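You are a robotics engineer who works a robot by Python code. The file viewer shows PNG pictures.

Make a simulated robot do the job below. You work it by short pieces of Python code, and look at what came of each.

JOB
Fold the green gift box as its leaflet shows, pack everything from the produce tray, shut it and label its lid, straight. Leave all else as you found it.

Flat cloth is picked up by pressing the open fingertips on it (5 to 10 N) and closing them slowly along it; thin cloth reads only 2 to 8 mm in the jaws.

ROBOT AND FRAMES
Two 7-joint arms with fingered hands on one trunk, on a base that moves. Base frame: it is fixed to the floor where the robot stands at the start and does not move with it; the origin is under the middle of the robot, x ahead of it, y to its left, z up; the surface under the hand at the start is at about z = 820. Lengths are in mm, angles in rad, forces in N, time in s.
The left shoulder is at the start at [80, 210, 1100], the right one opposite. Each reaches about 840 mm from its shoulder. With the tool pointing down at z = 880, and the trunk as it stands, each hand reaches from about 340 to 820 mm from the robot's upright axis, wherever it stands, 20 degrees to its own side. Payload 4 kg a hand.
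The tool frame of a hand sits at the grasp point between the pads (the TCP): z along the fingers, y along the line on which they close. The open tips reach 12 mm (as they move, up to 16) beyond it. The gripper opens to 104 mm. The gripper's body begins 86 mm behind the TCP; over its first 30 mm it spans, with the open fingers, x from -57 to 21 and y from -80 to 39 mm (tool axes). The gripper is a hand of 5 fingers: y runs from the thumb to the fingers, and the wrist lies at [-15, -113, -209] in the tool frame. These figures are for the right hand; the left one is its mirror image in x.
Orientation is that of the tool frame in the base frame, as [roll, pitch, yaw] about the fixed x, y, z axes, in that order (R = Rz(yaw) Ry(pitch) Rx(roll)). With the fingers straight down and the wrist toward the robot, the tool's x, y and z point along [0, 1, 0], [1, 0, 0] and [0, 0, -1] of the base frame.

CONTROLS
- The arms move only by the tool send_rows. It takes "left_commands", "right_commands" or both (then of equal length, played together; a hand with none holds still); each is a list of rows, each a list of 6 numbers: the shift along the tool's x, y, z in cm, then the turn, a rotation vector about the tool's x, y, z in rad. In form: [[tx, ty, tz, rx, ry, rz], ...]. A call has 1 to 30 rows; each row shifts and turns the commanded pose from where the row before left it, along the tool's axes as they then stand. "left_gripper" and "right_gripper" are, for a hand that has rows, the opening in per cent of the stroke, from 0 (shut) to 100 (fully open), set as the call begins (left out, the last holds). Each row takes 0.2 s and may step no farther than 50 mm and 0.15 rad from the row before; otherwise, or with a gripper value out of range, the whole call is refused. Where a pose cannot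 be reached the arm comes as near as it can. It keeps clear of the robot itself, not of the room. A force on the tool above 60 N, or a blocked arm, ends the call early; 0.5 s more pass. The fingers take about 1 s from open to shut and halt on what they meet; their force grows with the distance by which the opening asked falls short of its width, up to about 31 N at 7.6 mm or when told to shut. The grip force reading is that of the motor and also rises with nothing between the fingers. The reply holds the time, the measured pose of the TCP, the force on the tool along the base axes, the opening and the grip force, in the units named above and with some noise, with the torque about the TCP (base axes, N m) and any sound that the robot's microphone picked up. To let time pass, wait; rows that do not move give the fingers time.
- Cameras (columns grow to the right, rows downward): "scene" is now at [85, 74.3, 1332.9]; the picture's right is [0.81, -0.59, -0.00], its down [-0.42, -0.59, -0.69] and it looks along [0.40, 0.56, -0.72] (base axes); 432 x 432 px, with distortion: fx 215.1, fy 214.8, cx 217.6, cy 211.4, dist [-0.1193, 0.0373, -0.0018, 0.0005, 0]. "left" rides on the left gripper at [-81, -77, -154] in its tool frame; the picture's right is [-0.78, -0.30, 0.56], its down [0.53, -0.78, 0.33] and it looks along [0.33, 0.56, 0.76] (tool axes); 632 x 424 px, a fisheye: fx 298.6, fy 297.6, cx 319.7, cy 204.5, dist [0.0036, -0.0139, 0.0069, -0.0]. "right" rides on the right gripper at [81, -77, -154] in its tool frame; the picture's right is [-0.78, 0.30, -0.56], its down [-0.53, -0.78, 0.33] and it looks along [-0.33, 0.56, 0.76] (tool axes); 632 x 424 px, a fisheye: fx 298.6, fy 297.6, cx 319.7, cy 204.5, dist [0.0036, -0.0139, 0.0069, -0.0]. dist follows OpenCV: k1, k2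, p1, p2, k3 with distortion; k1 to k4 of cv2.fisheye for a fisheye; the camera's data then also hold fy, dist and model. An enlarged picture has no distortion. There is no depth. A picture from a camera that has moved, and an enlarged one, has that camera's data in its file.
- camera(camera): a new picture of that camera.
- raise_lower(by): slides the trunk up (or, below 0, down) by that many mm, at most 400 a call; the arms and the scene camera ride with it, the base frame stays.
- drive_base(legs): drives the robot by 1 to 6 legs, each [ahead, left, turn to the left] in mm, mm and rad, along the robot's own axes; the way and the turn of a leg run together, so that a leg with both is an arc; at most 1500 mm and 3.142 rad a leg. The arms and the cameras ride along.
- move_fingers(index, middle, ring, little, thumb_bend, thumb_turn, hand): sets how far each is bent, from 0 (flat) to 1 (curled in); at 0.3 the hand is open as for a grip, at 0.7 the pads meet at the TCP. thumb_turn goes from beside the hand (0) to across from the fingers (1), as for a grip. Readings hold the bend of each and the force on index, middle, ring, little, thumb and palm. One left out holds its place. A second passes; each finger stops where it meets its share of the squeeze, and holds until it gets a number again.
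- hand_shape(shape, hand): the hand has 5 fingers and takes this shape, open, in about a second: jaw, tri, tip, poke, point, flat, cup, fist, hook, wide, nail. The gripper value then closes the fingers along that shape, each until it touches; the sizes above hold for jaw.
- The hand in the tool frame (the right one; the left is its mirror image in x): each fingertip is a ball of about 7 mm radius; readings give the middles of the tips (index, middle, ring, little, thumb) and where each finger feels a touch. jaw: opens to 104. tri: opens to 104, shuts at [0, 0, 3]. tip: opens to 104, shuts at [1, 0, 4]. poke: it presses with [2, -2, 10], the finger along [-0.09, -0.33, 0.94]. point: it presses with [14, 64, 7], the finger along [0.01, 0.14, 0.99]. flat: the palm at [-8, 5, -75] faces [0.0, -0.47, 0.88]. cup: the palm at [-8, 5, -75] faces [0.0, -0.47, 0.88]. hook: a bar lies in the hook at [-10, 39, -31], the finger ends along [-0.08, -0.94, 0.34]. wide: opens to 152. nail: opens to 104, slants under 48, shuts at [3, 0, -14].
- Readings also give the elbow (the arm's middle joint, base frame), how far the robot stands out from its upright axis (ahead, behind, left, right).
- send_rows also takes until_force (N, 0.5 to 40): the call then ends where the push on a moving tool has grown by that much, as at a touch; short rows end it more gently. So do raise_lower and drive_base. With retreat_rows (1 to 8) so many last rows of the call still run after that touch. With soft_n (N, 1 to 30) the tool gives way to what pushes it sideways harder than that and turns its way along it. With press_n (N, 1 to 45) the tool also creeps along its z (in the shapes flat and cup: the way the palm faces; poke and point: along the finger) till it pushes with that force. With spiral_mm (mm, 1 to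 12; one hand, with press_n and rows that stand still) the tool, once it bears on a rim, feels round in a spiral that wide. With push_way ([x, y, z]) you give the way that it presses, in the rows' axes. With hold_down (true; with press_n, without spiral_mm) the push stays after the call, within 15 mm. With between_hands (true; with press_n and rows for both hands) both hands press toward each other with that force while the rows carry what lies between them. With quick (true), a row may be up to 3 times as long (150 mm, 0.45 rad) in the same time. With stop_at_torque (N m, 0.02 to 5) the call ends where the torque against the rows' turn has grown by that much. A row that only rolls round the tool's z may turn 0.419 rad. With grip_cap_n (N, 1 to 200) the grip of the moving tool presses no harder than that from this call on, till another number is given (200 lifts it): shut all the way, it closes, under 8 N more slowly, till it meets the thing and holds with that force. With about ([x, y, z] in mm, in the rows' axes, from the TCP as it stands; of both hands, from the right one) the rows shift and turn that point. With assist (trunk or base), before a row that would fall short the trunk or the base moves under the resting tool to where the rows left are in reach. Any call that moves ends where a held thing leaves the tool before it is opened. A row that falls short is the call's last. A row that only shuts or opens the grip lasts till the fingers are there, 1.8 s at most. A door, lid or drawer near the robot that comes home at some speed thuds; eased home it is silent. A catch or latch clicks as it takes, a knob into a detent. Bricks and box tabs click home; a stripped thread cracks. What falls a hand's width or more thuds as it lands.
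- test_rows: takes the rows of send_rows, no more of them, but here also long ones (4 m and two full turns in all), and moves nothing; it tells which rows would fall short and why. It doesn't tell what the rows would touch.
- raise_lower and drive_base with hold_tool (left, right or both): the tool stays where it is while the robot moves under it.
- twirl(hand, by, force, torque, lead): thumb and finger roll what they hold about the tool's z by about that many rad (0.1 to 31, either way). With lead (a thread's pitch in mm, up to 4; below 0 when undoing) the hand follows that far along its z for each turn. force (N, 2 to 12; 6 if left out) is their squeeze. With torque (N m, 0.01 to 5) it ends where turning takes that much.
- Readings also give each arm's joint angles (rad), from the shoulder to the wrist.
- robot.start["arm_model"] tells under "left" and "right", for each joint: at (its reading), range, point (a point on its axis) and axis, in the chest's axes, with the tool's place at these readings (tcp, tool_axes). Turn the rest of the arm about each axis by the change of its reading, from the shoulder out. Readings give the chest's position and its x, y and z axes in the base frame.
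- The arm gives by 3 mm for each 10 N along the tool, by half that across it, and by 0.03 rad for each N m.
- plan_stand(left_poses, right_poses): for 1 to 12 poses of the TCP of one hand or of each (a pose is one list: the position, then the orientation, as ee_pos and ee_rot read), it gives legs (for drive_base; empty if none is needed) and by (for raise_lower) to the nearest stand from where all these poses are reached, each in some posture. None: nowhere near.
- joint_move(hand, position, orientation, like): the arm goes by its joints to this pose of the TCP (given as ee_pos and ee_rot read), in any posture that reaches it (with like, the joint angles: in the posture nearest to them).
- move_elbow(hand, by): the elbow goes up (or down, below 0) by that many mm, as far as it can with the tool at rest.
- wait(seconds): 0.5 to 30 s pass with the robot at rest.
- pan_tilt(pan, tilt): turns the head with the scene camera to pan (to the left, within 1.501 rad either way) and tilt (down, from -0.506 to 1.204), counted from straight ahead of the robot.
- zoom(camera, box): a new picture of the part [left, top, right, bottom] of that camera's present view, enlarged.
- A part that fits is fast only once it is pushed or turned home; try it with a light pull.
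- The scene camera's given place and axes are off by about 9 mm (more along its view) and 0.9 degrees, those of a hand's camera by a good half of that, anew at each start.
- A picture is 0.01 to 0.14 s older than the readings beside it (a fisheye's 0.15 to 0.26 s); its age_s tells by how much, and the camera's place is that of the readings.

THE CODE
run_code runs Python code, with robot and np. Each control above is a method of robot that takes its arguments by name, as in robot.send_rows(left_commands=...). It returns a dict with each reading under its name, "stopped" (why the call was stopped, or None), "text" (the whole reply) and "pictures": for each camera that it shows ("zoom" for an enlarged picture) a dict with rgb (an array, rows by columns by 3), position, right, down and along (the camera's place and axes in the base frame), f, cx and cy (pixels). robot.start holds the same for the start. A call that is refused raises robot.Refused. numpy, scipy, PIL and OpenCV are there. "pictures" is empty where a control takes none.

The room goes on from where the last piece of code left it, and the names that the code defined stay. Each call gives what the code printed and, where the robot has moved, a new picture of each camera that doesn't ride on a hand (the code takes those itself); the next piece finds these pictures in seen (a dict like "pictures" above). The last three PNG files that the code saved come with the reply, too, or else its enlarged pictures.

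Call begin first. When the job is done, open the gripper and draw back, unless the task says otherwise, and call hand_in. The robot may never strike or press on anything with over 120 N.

Request:
begin()

```text
The code runs in /workdir/runs/start0.
time: 0.0
left_ee_pos: [365.7, 389.2, 964.6]
left_ee_rot: [-3.141, 0.001, 1.57]
left_wrist_force: [-0.6, -0.3, -0.4]
left_ft_torque: [-0.01, 0.0, -0.02]
left_gripper_width: 103.6
left_gripper_force: 0.1
left_shape: jaw
left_bend: [0.3, 0.3, 0.3, 0.3, 0.3, 0.97]
left_finger forces: [0.0, 0.0, 0.1, 0.0, 0.0, 0.0]
left_fingertips: [[-6.0, 58.2, 3.2], [10.5, 59.0, 4.5], [27.5, 60.0, 0.5], [43.4, 57.1, -19.2], [-0.7, -58.6, 2.0]]
left_joint angles: [1.339, 0.92, -0.559, 2.082, 1.061, -2.012, 0.056]
left_elbow: [124.0, 436.8, 905.0]
right_ee_pos: [493.4, 7.7, 936.1]
right_ee_rot: [-3.141, 0.002, 1.572]
right_wrist_force: [-0.1, 0.4, -0.2]
right_ft_torque: [0.01, 0.03, -0.02]
right_gripper_width: 103.6
right_gripper_force: 0.1
right_shape: jaw
right_bend: [0.3, 0.3, 0.3, 0.3, 0.3, 0.97]
right_finger forces: [0.0, 0.0, 0.0, 0.1, 0.1, 0.1]
right_fingertips: [[6.2, 58.4, 2.7], [-11.4, 58.6, 4.3], [-28.4, 58.7, 0.4], [-42.6, 57.2, -19.3], [0.2, -58.7, 2.1]]
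right_joint angles: [-0.538, 0.843, -0.075, 1.716, -0.321, -1.984, 0.386]
right_elbow: [260.0, -103.9, 884.1]
trunk travel left (down, up): [-475.0, 365.0]
robot x, y, heading: [1.0, 1.7, -0.006]
stands out: [570.0, 270.0, 509.0, 297.0]
chest position: [2.4, 1.0, 1100.5]
chest axes: [[1.0, 0.0, -0.0021], [0.0, 1.0, -0.0015], [0.0021, 0.0015, 1.0]]
head pan, tilt: [0.946, 0.805]
at 0 s; pictures: scene
```

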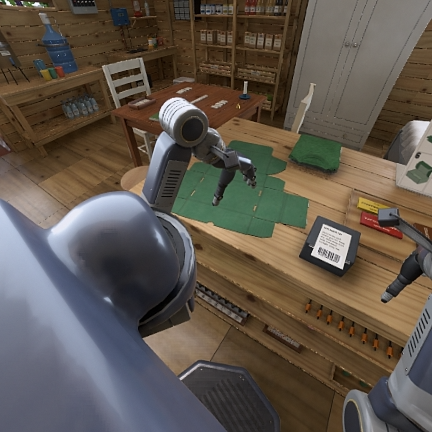

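```python
from PIL import Image
import json
print(robot.start.keys())
print(robot.start['arm_model'])
def save(p,name,scale=1):
    im=Image.fromarray(np.asarray(p['rgb']).astype(np.uint8))
    if scale!=1: im=im.resize((int(im.width*scale),int(im.height*scale)),Image.LANCZOS)
    im.save(name)
r=robot.pan_tilt(pan=0.3,tilt=0.7)
print(r['text'])
p=r['pictures']['scene']
print({k:v for k,v in p.items() if k!='rgb'})
save(p,'a.png',2)
r=robot.camera(camera='left');save(r['pictures']['left'],'b.png',1.5)
r=robot.camera(camera='right');save(r['pictures']['right'],'c.png',1.5)
```

```text
dict_keys(['stopped', 'text', 'time', 'left_ee_pos', 'left_ee_rot', 'left_wrist_force', 'left_ft_torque', 'left_gripper_width', 'left_gripper_force', 'left_shape', 'left_bend', 'left_finger forces', 'left_fingertips', 'left_joint angles', 'left_elbow', 'right_ee_pos', 'right_ee_rot', 'right_wrist_force', 'right_ft_torque', 'right_gripper_width', 'right_gripper_force', 'right_shape', 'right_bend', 'right_finger forces', 'right_fingertips', 'right_joint angles', 'right_elbow', 'trunk travel left (down, up)', 'robot x, y, heading', 'stands out', 'chest position', 'chest axes', 'head pan, tilt', 'pictures', 'arm_model'])
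{'left': {'at': [1.33849, 0.92049, -0.55938, 2.08305, 1.06151, -2.01254, 0.0562], 'range': [[-1.8675, 1.8675], [-1.15192, 2.16421], [-2.56563, 2.56563], [0.03491, 2.56563], [-2.86234, 2.86234], [-2.00713, 2.00713], [-3.00197, 3.00197]], 'point': [[77.5, 208.3, 70.6], [77.7, 208.4, 0.6], [94.3, 278.2, -53.8], [120.4, 433.5, -194.1], [155.3, 411.3, -105.2], [249.4, 400.6, 75.5], [291.7, 400.7, 19.7]], 'axis': [[-0.0021, -0.0015, 1.0], [0.9731, -0.2303, 0.0017], [-0.1845, -0.7754, 0.6039], [0.7517, -0.5072, -0.4215], [-0.4614, 0.0521, -0.8856], [-0.0448, -0.9984, -0.0354], [-0.6037, -0.0012, 0.7972]], 'slides': [False, False, False, False, False, False, False], 'tcp': [363.4, 385.9, -133.5], 'tool_axes': [[0.0, 1.0, 0.0015], [1.0, 0.0, 0.0023], [0.0023, 0.0015, -1.0]]}, 'right': {'at': [-0.53669, 0.84282, -0.07557, 1.71479, -0.32062, -1.98514, 0.38642], 'range': [[-1.8675, 1.8675], [-1.15192, 2.16421], [-2.56563, 2.56563], [0.03491, 2.56563], [-2.86234, 2.86234], [-2.00713, 2.00713], [-3.00197, 3.00197]], 'point': [[77.5, -211.7, 69.9], [77.7, -211.6, -0.1], [135.6, -177.2, -59.8], [260.0, -104.9, -214.0], [287.2, -80.6, -123.0], [375.4, -10.4, 47.1], [417.7, -10.3, -8.7]], 'axis': [[0.0021, 0.0015, -1.0], [0.5113, -0.8594, -0.0002], [0.6429, 0.3827, -0.6634], [0.553, -0.8313, 0.0563], [0.4322, 0.344, 0.8336], [0.3002, -0.9265, 0.2267], [0.6044, 0.0009, -0.7967]], 'slides': [False, False, False, False, False, False, False], 'tcp': [489.5, 4.8, -161.8], 'tool_axes': [[0.0, 1.0, 0.0011], [1.0, 0.0, 0.0032], [0.0032, 0.0011, -1.0]]}}
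time: 1.4
left_ee_pos: [365.8, 389.0, 964.8]
left_ee_rot: [-3.139, 0.001, 1.57]
left_wrist_force: [-0.6, 0.5, 0.5]
left_ft_torque: [0.01, -0.02, -0.03]
left_gripper_width: 103.6
left_gripper_force: 0.1
left_shape: jaw
left_bend: [0.3, 0.3, 0.3, 0.3, 0.3, 0.97]
left_finger forces: [0.0, 0.0, 0.0, 0.0, 0.0, 0.0]
left_fingertips: [[-6.0, 58.2, 3.2], [10.5, 59.0, 4.5], [27.5, 60.0, 0.5], [43.4, 57.1, -19.2], [-0.7, -58.6, 2.0]]
left_joint angles: [1.337, 0.922, -0.559, 2.082, 1.063, -2.014, 0.058]
left_elbow: [126.1, 437.6, 903.9]
right_ee_pos: [493.4, 7.4, 935.9]
right_ee_rot: [-3.141, 0.004, 1.572]
right_wrist_force: [0.9, -0.2, 0.7]
right_ft_torque: [-0.03, 0.02, 0.02]
right_gripper_width: 103.6
right_gripper_force: 0.1
right_shape: jaw
right_bend: [0.3, 0.3, 0.3, 0.3, 0.3, 0.97]
right_finger forces: [0.1, 0.1, 0.0, 0.0, 0.0, 0.1]
right_fingertips: [[6.2, 58.4, 2.7], [-11.4, 58.6, 4.3], [-28.4, 58.7, 0.4], [-42.6, 57.2, -19.3], [0.2, -58.7, 2.1]]
right_joint angles: [-0.536, 0.843, -0.075, 1.714, -0.321, -1.986, 0.386]
right_elbow: [260.0, -103.9, 884.1]
trunk travel left (down, up): [-475.0, 365.0]
robot x, y, heading: [1.0, 1.7, -0.006]
stands out: [570.0, 270.0, 509.0, 297.0]
chest position: [2.4, 1.0, 1100.5]
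chest axes: [[1.0, 0.0, -0.0021], [0.0, 1.0, -0.0015], [0.0021, 0.0015, 1.0]]
head pan, tilt: [0.298, 0.702]
Traceback (most recent call last):
  File "code1", line 12, in <module>
    p=r['pictures']['scene']
      ~~~~~~~~~~~~~^^^^^^^^^
KeyError: 'scene'
at 1 s; pictures: scene
```

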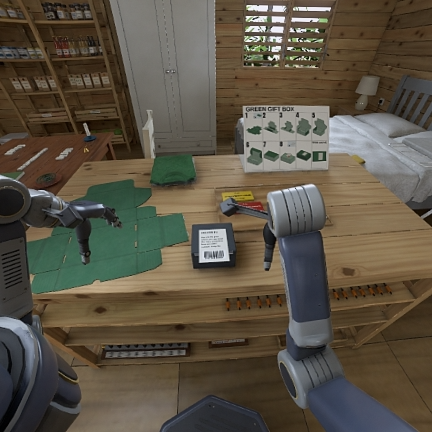

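```python
r=robot.zoom(camera='scene',box=[238,92,334,188]);p=r['pictures']['zoom'];print(p['rgb'].shape,{k:v for k,v in p.items() if k!='rgb'});save(p,'a.png',2)
r=robot.camera(camera='left');save(r['pictures']['left'],'b.png',1.5)
r=robot.camera(camera='right');save(r['pictures']['right'],'c.png',1.5)
```

```text
(432, 432, 3) {'position': array([ 123.2,   29.8, 1342.4]), 'right': array([ 2.942e-01, -9.557e-01,  8.000e-04]), 'down': array([-0.6185, -0.191 , -0.7622]), 'along': array([ 0.7286,  0.2238, -0.6473]), 'f': 897.1, 'cx': -85.3, 'cy': 529.9, 'age_s': 0.024}
at 1 s; pictures: a.png, b.png, c.png
```

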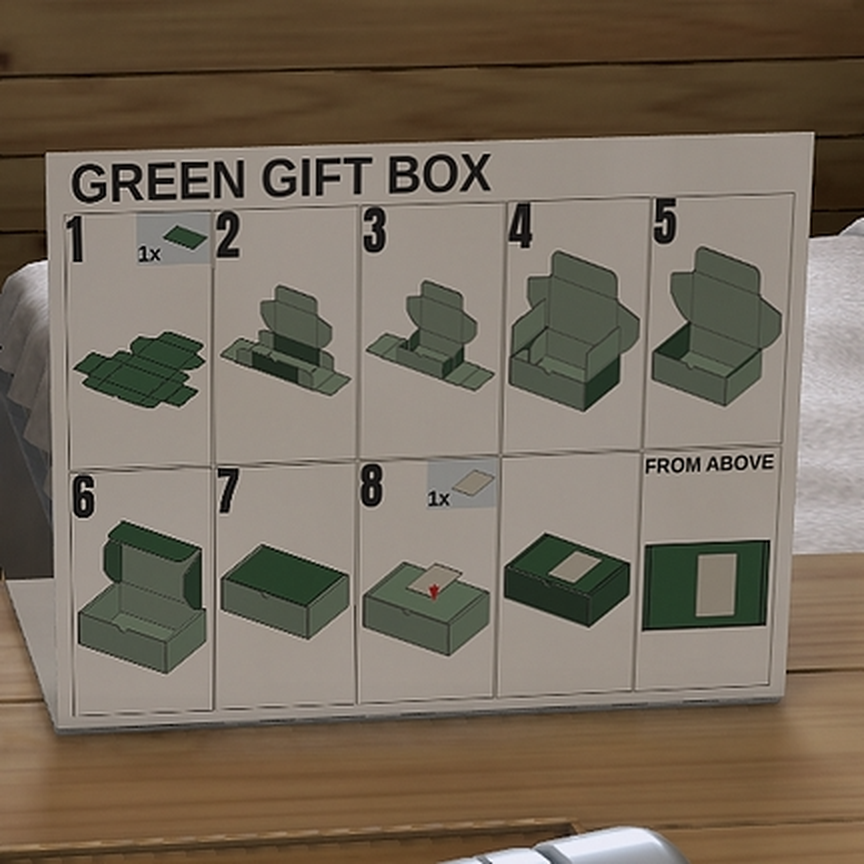

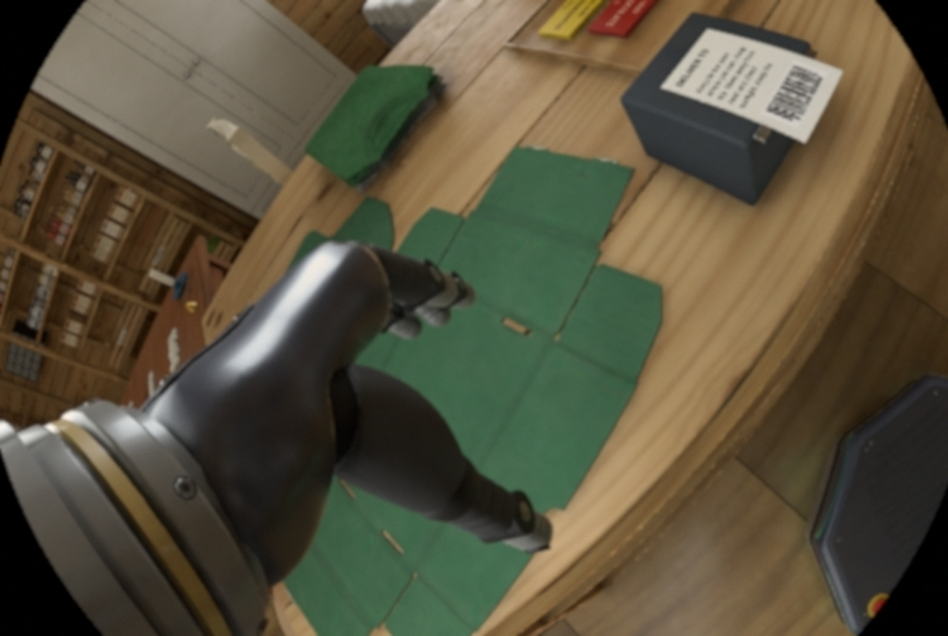

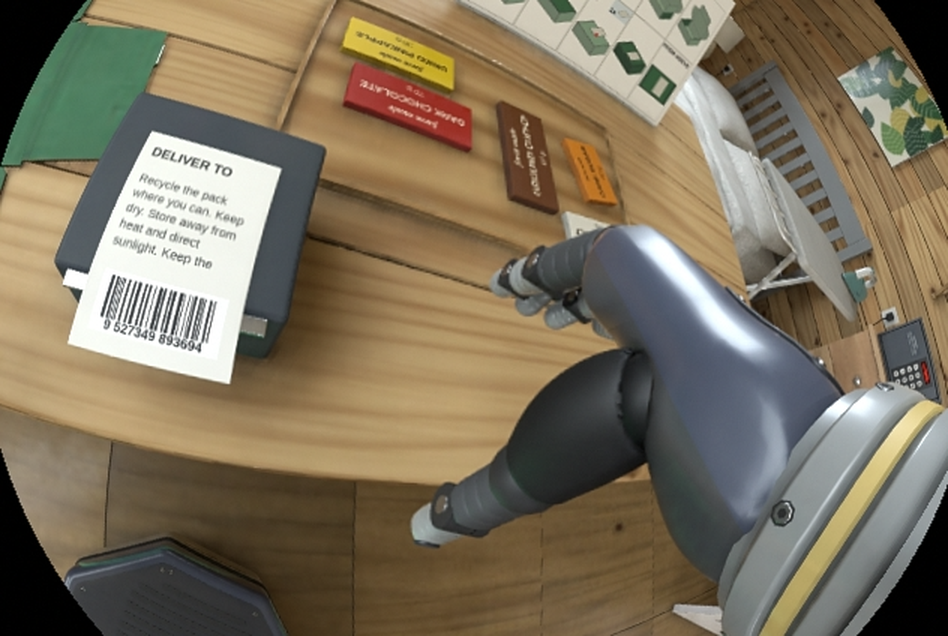

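```python
def zoom(cam,box,name=None,scale=2):
    r=robot.zoom(camera=cam,box=box);p=r['pictures']['zoom']
    if name: save(p,name,scale)
    return p
zoom('scene',[243,110,279,146],'a.png')
zoom('scene',[276,110,312,146],'b.png')
zoom('scene',[296,110,332,146],'c.png')
```

```text
at 1 s; pictures: a.png, b.png, c.png
```

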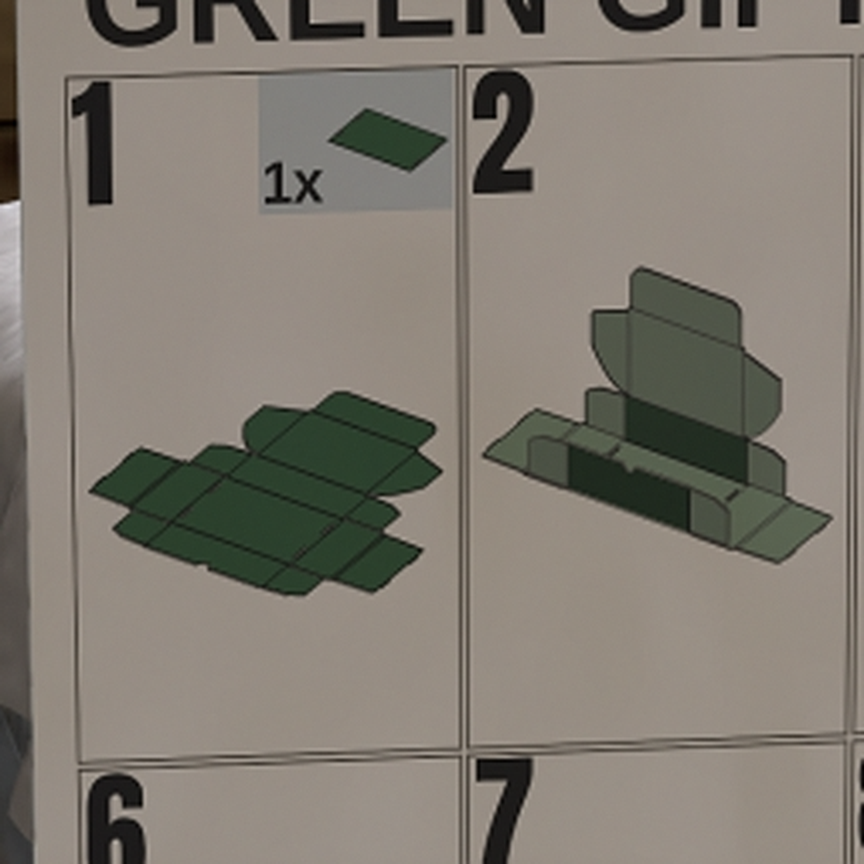

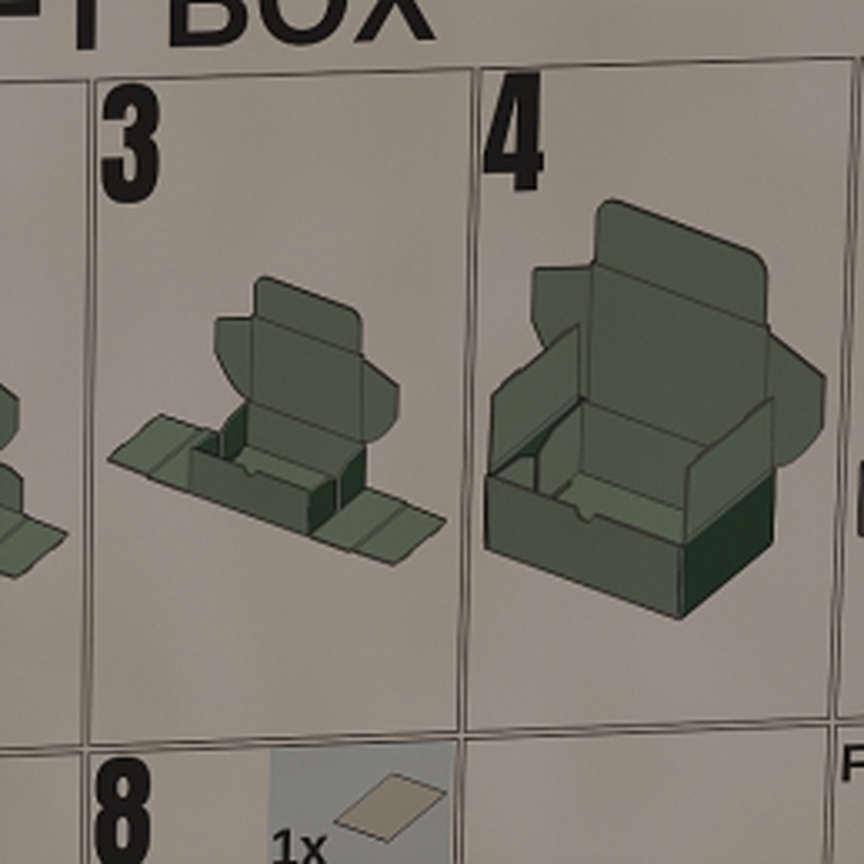

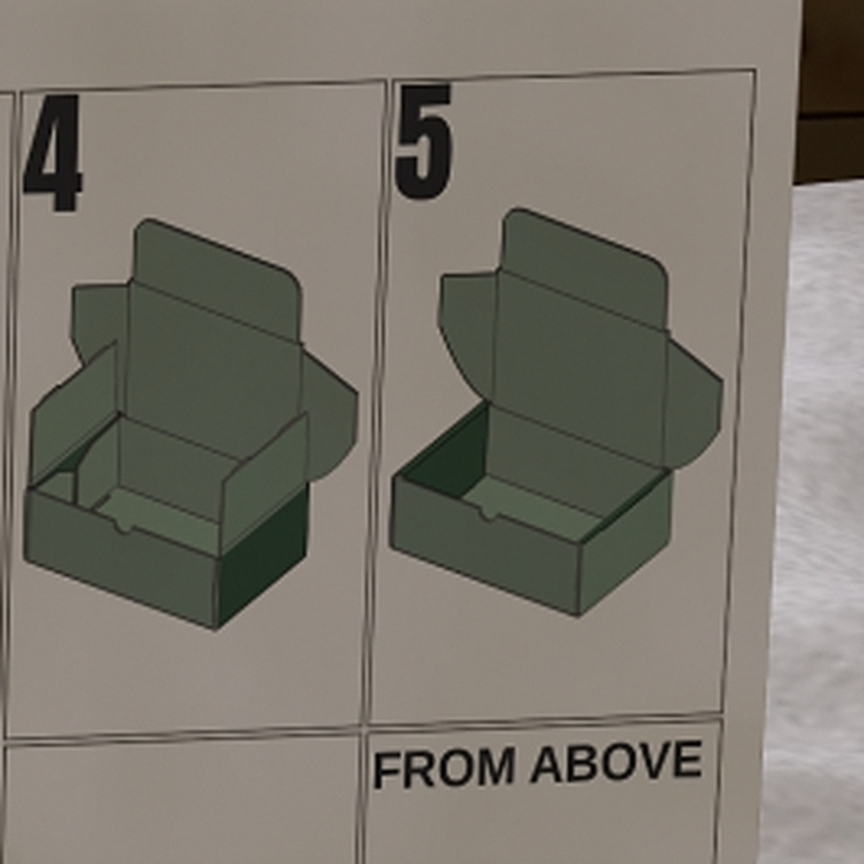

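```python
zoom('scene',[243,139,279,175],'a.png')
zoom('scene',[276,139,312,175],'b.png')
zoom('scene',[296,139,332,175],'c.png')
```

```text
at 1 s; pictures: a.png, b.png, c.png
```

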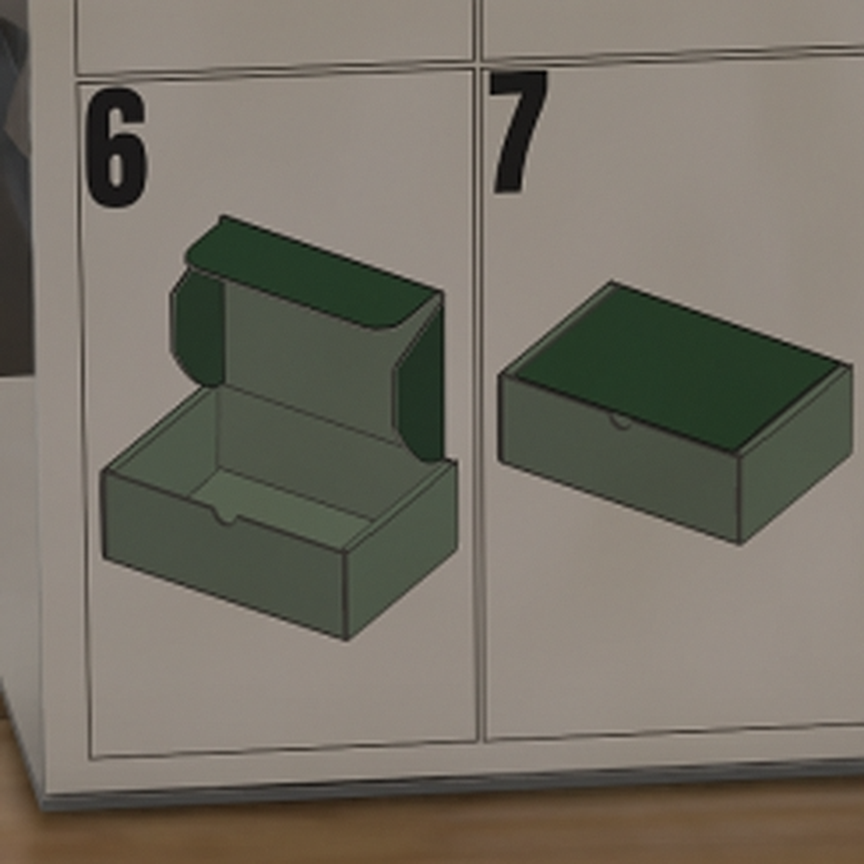

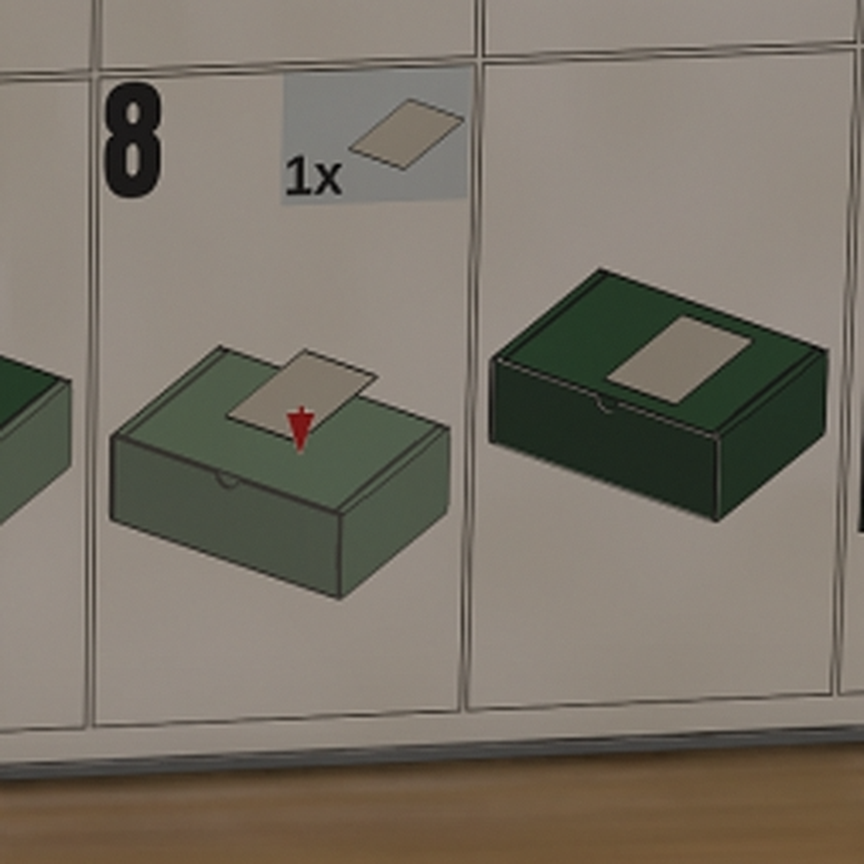

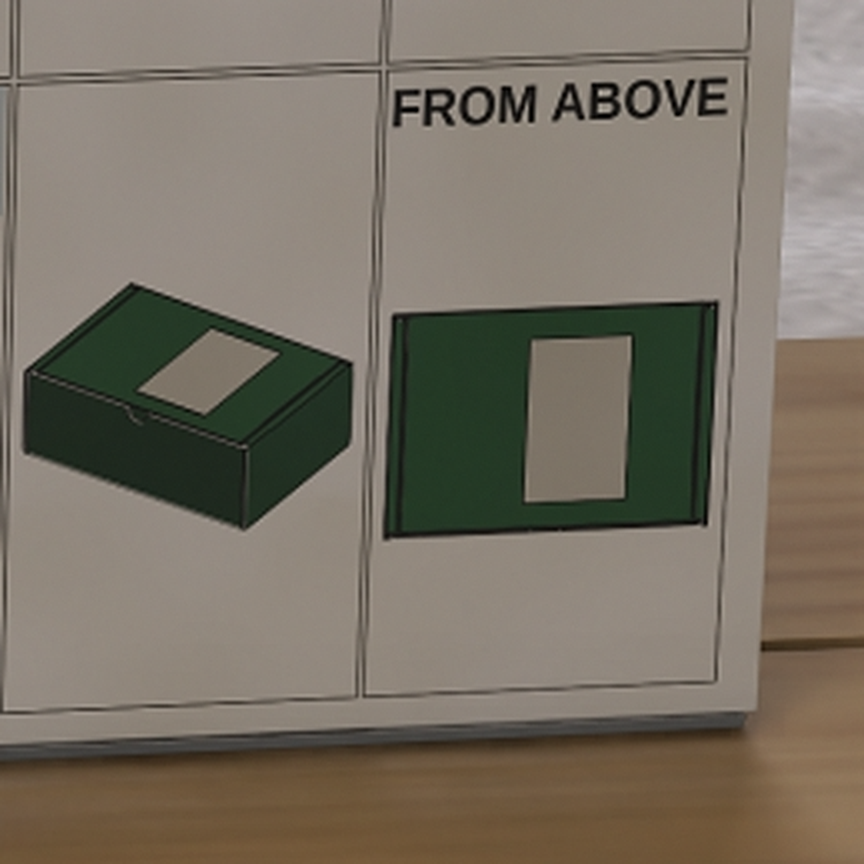

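```python
import time, cv2
from scipy.spatial.transform import Rotation as Rot
np.set_printoptions(precision=3,suppress=True,linewidth=150)
S={}
def upd(r):
    for k,v in r.items():
        if k not in('pictures','text'): S[k]=v
    return r
def st():
    return upd(robot.wait(seconds=0.5))
def pose(h):
    return np.array(S[h+'_ee_pos'],float), Rot.from_euler('xyz',S[h+'_ee_rot']).as_matrix()
def brief(r=None,hs=('left','right')):
    if r is not None and r.get('stopped'): print('STOPPED:',r['stopped'])
    for h in hs:
        print(h,'pos',S[h+'_ee_pos'],'rot',S[h+'_ee_rot'],'F',S[h+'_wrist_force'],'w',S[h+'_gripper_width'],'ff',S[h+'_finger forces'])
    if r is not None:
        for l in r['text'].split('\n'):
            if any(w in l.lower() for w in('sound','click','thud','short','crack','heard')): print('  >>',l)
r=upd(robot.pan_tilt(pan=0.9,tilt=0.95))
r=robot.camera(camera='scene');p=r['pictures']['scene'];print({k:v for k,v in p.items() if k!='rgb'});save(p,'a.png',2)
r=robot.camera(camera='left');p=r['pictures']['left'];print({k:v for k,v in p.items() if k!='rgb'})
```

```text
{'position': array([  82.7,   64.7, 1320.7]), 'right': array([ 0.782, -0.623, -0.001]), 'down': array([-0.507, -0.637, -0.581]), 'along': array([ 0.361,  0.455, -0.814]), 'f': 215.1, 'cx': 217.6, 'cy': 211.4, 'fy': 214.8, 'dist': array([-0.119,  0.037, -0.002,  0.001,  0.   ]), 'model': 'radial', 'age_s': 0.029}
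{'position': array([ 289. ,  306.5, 1117.6]), 'right': array([-0.299, -0.777, -0.553]), 'down': array([-0.777,  0.535, -0.332]), 'along': array([ 0.554,  0.331, -0.764]), 'f': 298.6, 'cx': 319.7, 'cy': 204.5, 'fy': 297.6, 'dist': array([ 0.004, -0.014,  0.007, -0.   ]), 'model': 'fisheye', 'age_s': 0.214}
at 3 s; pictures: scene, a.png
```

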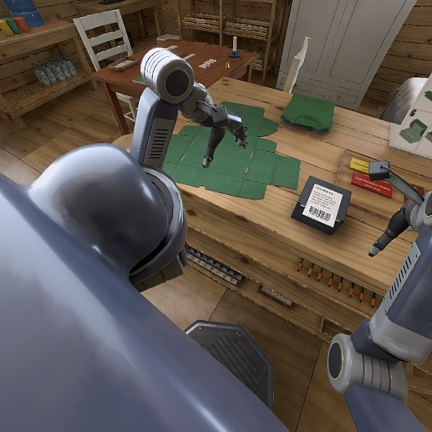

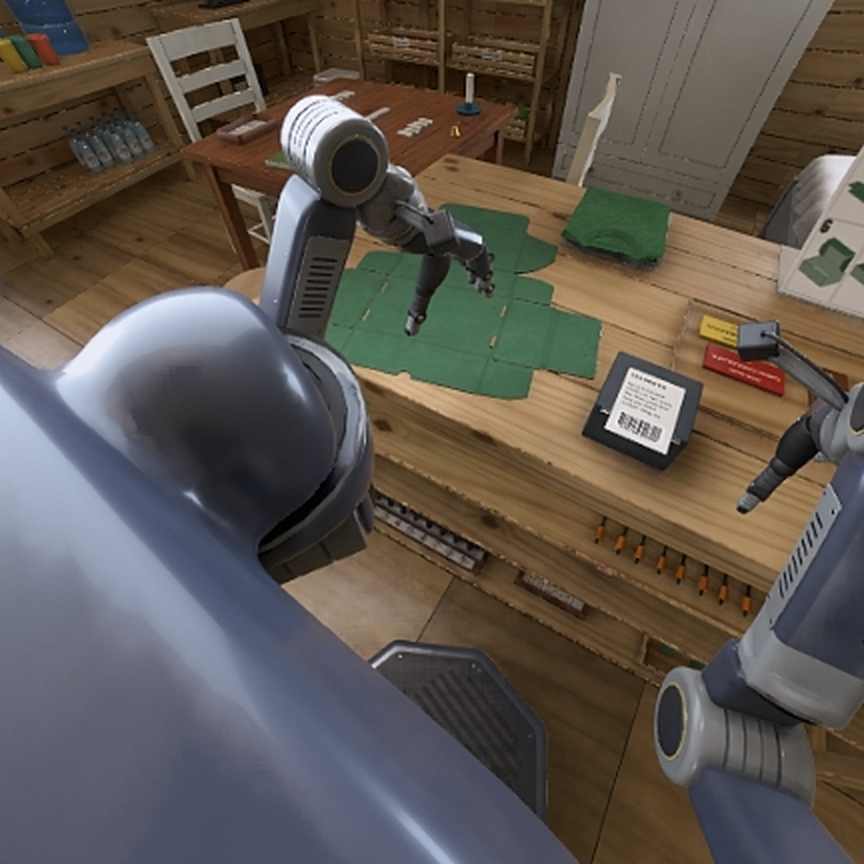

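```python
def proj(p,P):
    P=np.asarray(P,float);d=P-p['position']
    x=d@p['right'];y=d@p['down'];z=d@p['along']
    m=p.get('model');f=p['f'];fy=p.get('fy',f)
    if m=='fisheye':
        k=p['dist'];rr=np.hypot(x,y)+1e-9;th=np.arctan2(rr,z)
        td=th*(1+k[0]*th**2+k[1]*th**4+k[2]*th**6+k[3]*th**8)
        u=td*x/rr;v=td*y/rr
    else:
        zz=np.where(z>1,z,1e-3);a=x/zz;b=y/zz
        if m=='radial':
            k1,k2,p1,p2,k3=p['dist'];r2=a*a+b*b;s=1+k1*r2+k2*r2*r2+k3*r2**3
            u=a*s+2*p1*a*b+p2*(r2+2*a*a);v=b*s+p1*(r2+2*b*b)+2*p2*a*b
        else: u,v=a,b
    return np.stack([u*f+p['cx'],v*fy+p['cy']],-1)
def ray(p,uv):
    uv=np.asarray(uv,float).reshape(-1,1,2);m=p.get('model');f=p['f'];fy=p.get('fy',f)
    K=np.array([[f,0,p['cx']],[0,fy,p['cy']],[0,0,1]])
    if m=='fisheye':
        u=(uv[:,0,0]-p['cx'])/f;v=(uv[:,0,1]-p['cy'])/fy;td=np.hypot(u,v)+1e-12;th=td.copy();k=p['dist']
        for i in range(10): th=td/(1+k[0]*th**2+k[1]*th**4+k[2]*th**6+k[3]*th**8)
        c=np.stack([np.sin(th)*u/td,np.sin(th)*v/td,np.cos(th)],-1)
    else:
        if m=='radial': n=cv2.undistortPointsIter(uv,K,np.array(p['dist'],float),None,None,(3,50,1e-9)).reshape(-1,2)
        else: n=np.stack([(uv[:,0,0]-p['cx'])/f,(uv[:,0,1]-p['cy'])/fy],-1)
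        c=np.c_[n,np.ones(len(n))]
    d=c@np.array([p['right'],p['down'],p['along']])
    return d/np.linalg.norm(d,axis=1,keepdims=True)
def onz(p,uv,z):
    d=ray(p,uv);t=(z-p['position'][2])/d[:,2]
    return p['position']+d*t[:,None]
def tri(obs):
    A=np.zeros((3,3));b=np.zeros(3)
    for p,uv in obs:
        d=ray(p,uv)[0];M=np.eye(3)-np.outer(d,d);A+=M;b+=M@p['position']
    X=np.linalg.solve(A,b)
    return X,[float(np.linalg.norm(np.cross(X-p['position'],ray(p,uv)[0]))) for p,uv in obs]
def ortho(p,z,xr,yr,res=1.0,name=None,grid=50,O=np.zeros(2),ang=0.0):
    # picture: up = +x(frame), left = +y(frame)
    xs=np.arange(xr[1],xr[0],-res);ys=np.arange(yr[1],yr[0],-res)
    X,Y=np.meshgrid(xs,ys,indexing='ij');c,s=np.cos(ang),np.sin(ang)
    P=np.stack([O[0]+c*X-s*Y,O[1]+s*X+c*Y,np.full_like(X,z)],-1)
    uv=proj(p,P).astype(np.float32)
    im=cv2.remap(np.ascontiguousarray(p['rgb']).astype(np.uint8),uv[...,0],uv[...,1],cv2.INTER_CUBIC)
    if grid:
        ov=im.copy()
        for x in range(int(np.ceil(xr[0]/grid))*grid,int(xr[1]),grid):
            i=int(round((xr[1]-x)/res));cv2.line(ov,(0,i),(im.shape[1],i),(255,255,255),1)
        for y in range(int(np.ceil(yr[0]/grid))*grid,int(yr[1]),grid):
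            j=int(round((yr[1]-y)/res));cv2.line(ov,(j,0),(j,im.shape[0]),(255,255,255),1)
        im=cv2.addWeighted(ov,0.3,im,0.7,0)
        for x in range(int(np.ceil(xr[0]/grid))*grid,int(xr[1]),grid):
            i=int(round((xr[1]-x)/res));cv2.putText(im,str(x),(2,i-2),0,0.4,(255,255,0),1)
        for y in range(int(np.ceil(yr[0]/grid))*grid,int(yr[1]),grid):
            j=int(round((yr[1]-y)/res));cv2.putText(im,str(y),(j+2,12),0,0.4,(255,255,0),1)
    if name: Image.fromarray(im).save(name)
    return im
def cam(c,name=None,scale=None):
    p=robot.camera(camera=c)['pictures'][c]
    if name: save(p,name,scale or (2 if c=='scene' else 1.5))
    return p
upd(robot.pan_tilt(pan=0.45,tilt=0.8))
p=cam('scene')
ortho(p,820,(100,1200),(-400,950),1.25,'a.png',100)
```

```text
at 4 s; pictures: scene, a.png
```

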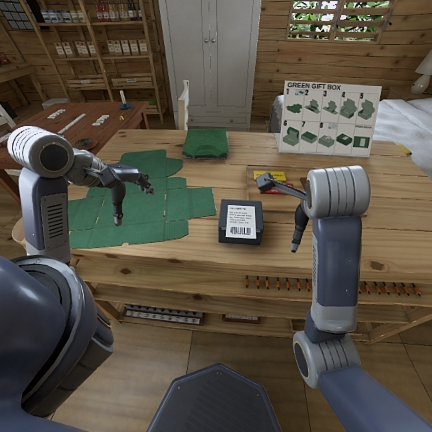

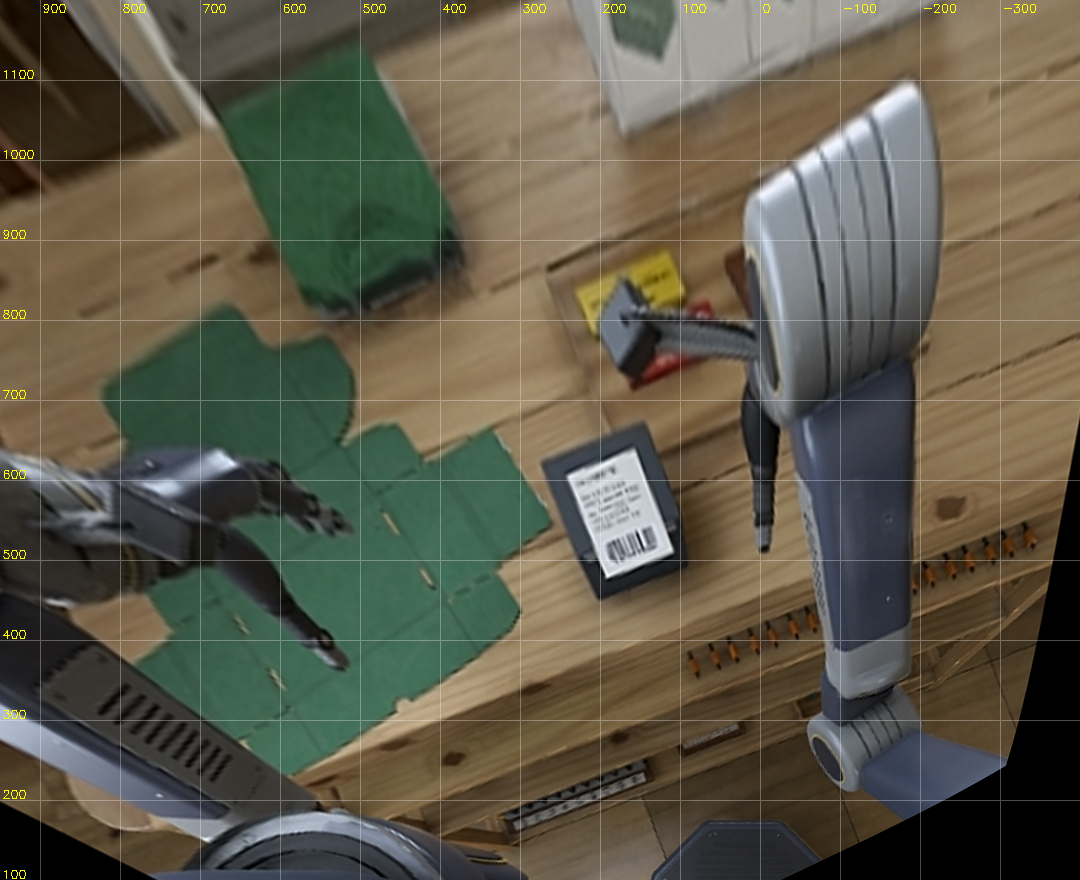

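```python
def rows_to(p0,R0,p1,R1,n=None,step=30.,astep=0.1):
    p0=np.asarray(p0,float);p1=np.asarray(p1,float)
    rv=Rot.from_matrix(R0.T@R1).as_rotvec()
    if n is None: n=max(1,int(np.ceil(max(np.linalg.norm(p1-p0)/step,np.linalg.norm(rv)/astep))))
    rows=[];R=R0.copy();dR=Rot.from_rotvec(rv/n).as_matrix()
    for i in range(n):
        rows.append(list(R.T@((p1-p0)/n)/10)+list(rv/n));R=R@dR
    return [[float(x) for x in r] for r in rows]
def path_rows(p0,R0,pts):
    rows=[]
    for p,R in pts:
        rows+=rows_to(p0,R0,p,R,n=1);p0,R0=np.asarray(p,float),R
    return rows
r=upd(robot.raise_lower(by=250));brief(r)
upd(robot.pan_tilt(pan=0.6,tilt=0.95))
p=cam('scene','b.png')
ortho(p,820,(0,1200),(-300,1200),1.5,'a.png',100)
print(S['stands out'])
```

```text
left pos [369.1, 389.6, 1213.5] rot [-3.139, 0.003, 1.57] F [0.3, -0.9, 0.4] w 103.6 ff [0.1, 0.0, 0.0, 0.0, 0.0, 0.1]
right pos [493.7, 7.4, 1185.2] rot [-3.141, 0.004, 1.572] F [-0.9, -1.2, -0.3] w 103.6 ff [0.0, 0.0, 0.0, 0.0, 0.0, 0.0]
[570.0, 270.0, 510.0, 297.0]
at 9 s; pictures: scene, b.png, a.png
```

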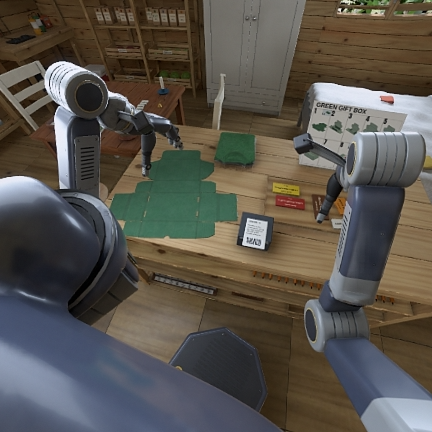

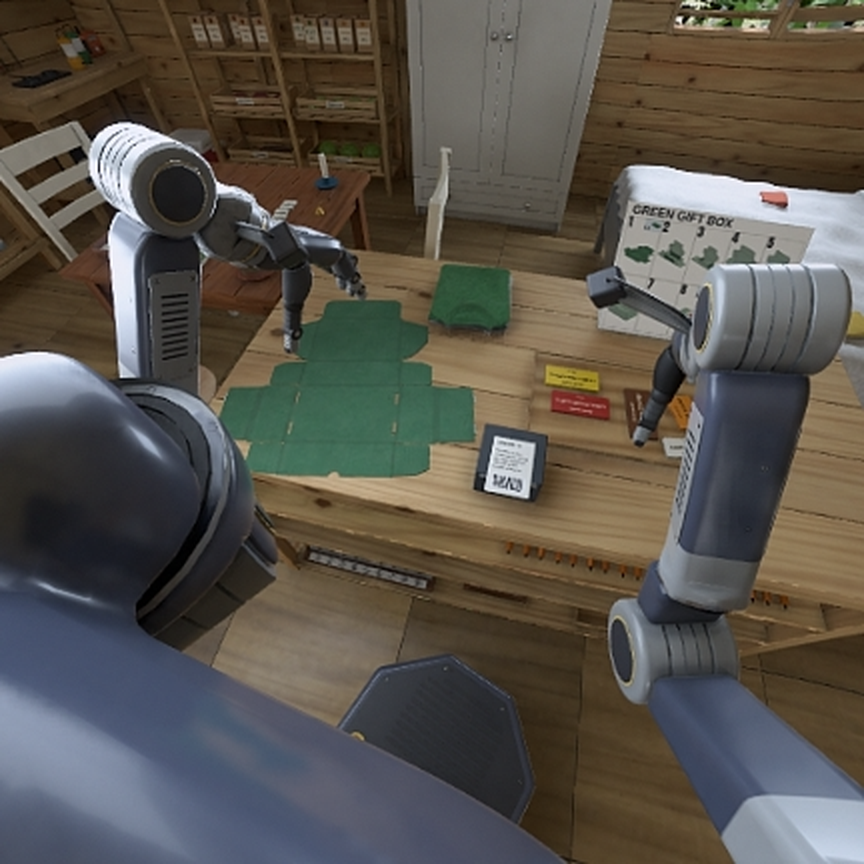

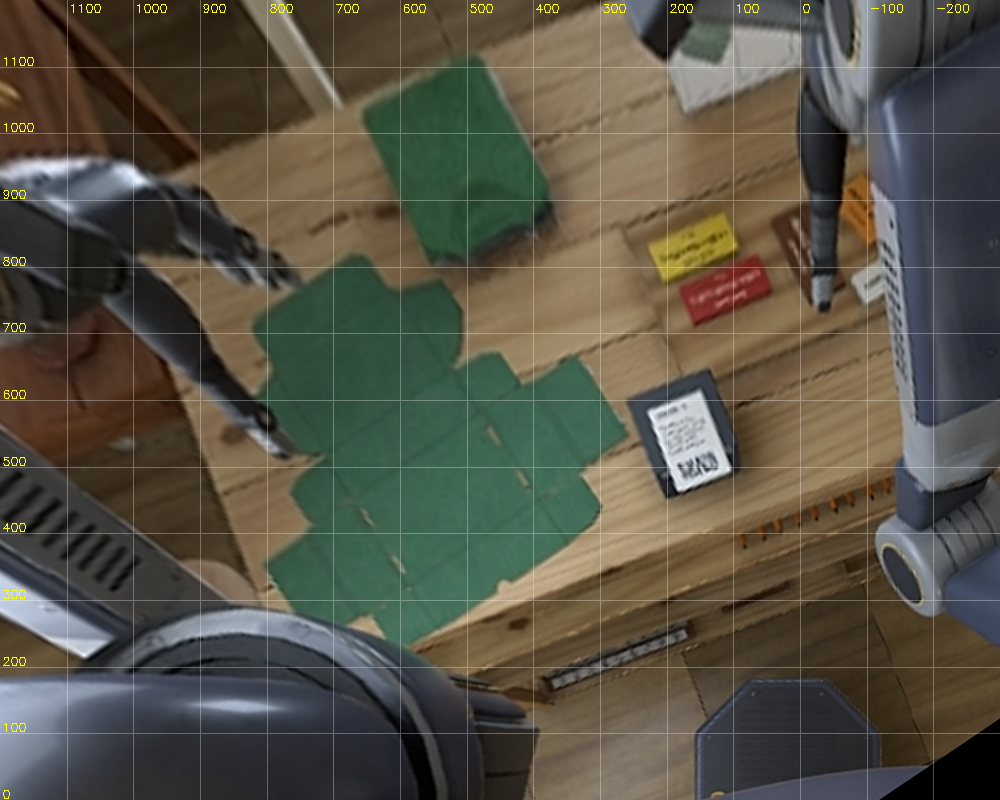

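```python
pz=zoom('scene',[105,130,245,270])
ortho(pz,821,(-320,400),(-350,350),0.75,'a.png',50,O=np.array([465,540]),ang=0.55)
zoom('scene',[255,165,365,275],'b.png')
upd(robot.pan_tilt(pan=1.45,tilt=0.9))
p=cam('scene','c.png')
```

```text
at 10 s; pictures: scene, a.png, b.png, c.png
```

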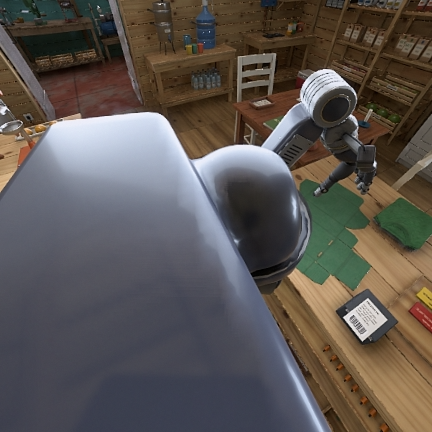

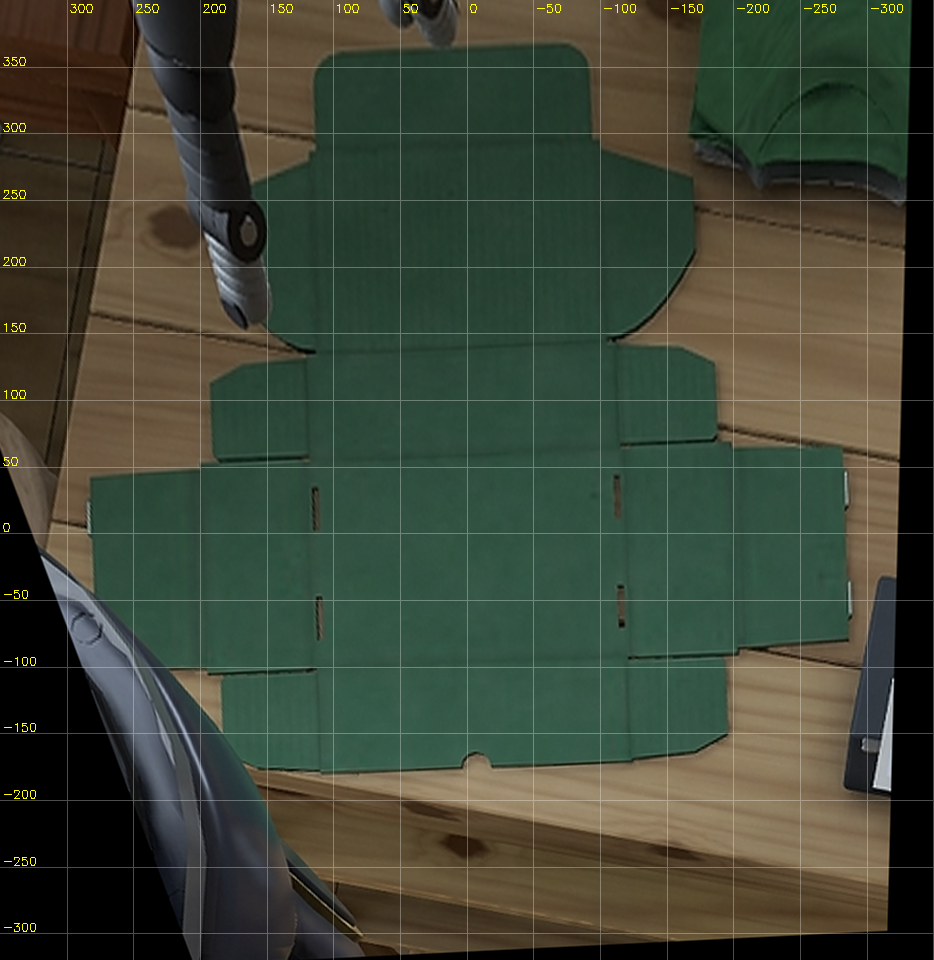

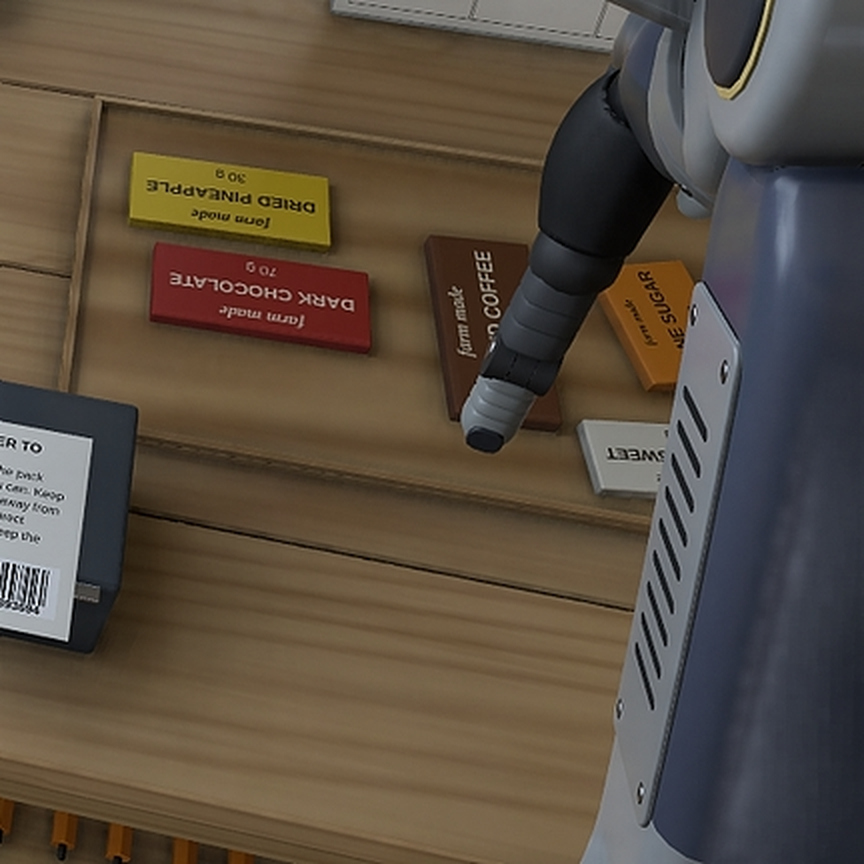

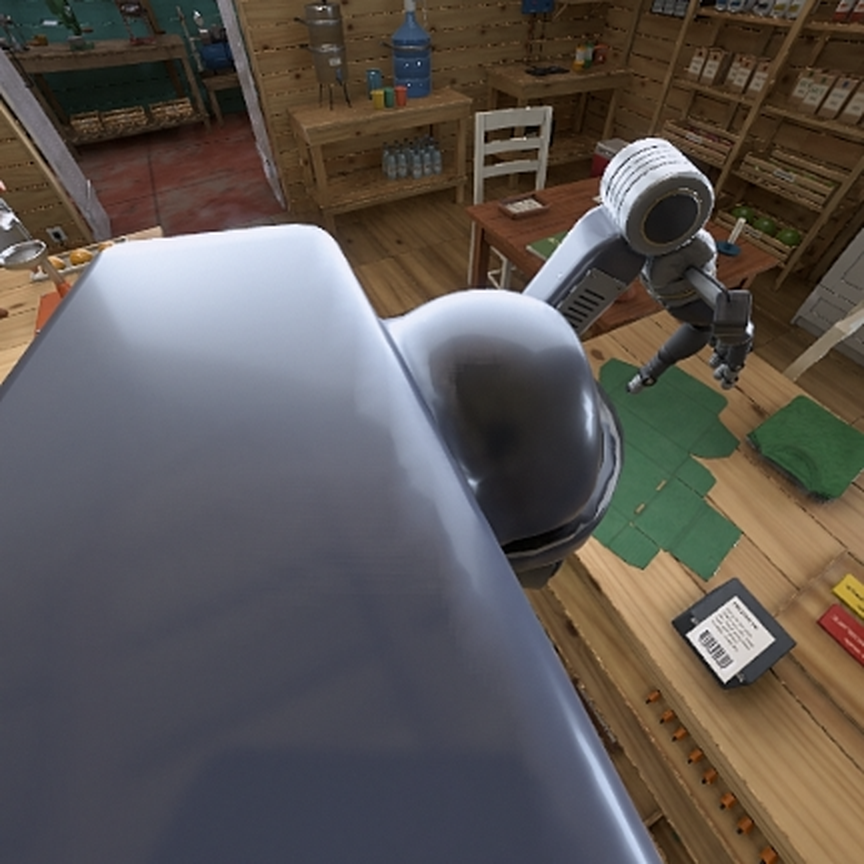

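```python
r=upd(robot.drive_base(legs=[[0,0,0.353]]));brief(r);print(S['robot x, y, heading'])
upd(robot.pan_tilt(pan=0.5,tilt=1.1))
cam('left','a.png');cam('right','b.png')
```

```text
left pos [215.3, 490.8, 1213.2] rot [-3.139, 0.002, 1.914] F [0.1, -1.3, -0.2] w 103.6 ff [0.1, 0.0, 0.1, 0.0, 0.0, 0.0]
right pos [463.8, 171.9, 1185.9] rot [-3.138, 0.002, 1.917] F [-0.2, -0.1, -0.5] w 103.6 ff [0.0, 0.1, 0.0, 0.1, 0.0, 0.0]
[0.6, -0.5, 0.343]
at 14 s; pictures: scene, a.png, b.png
```

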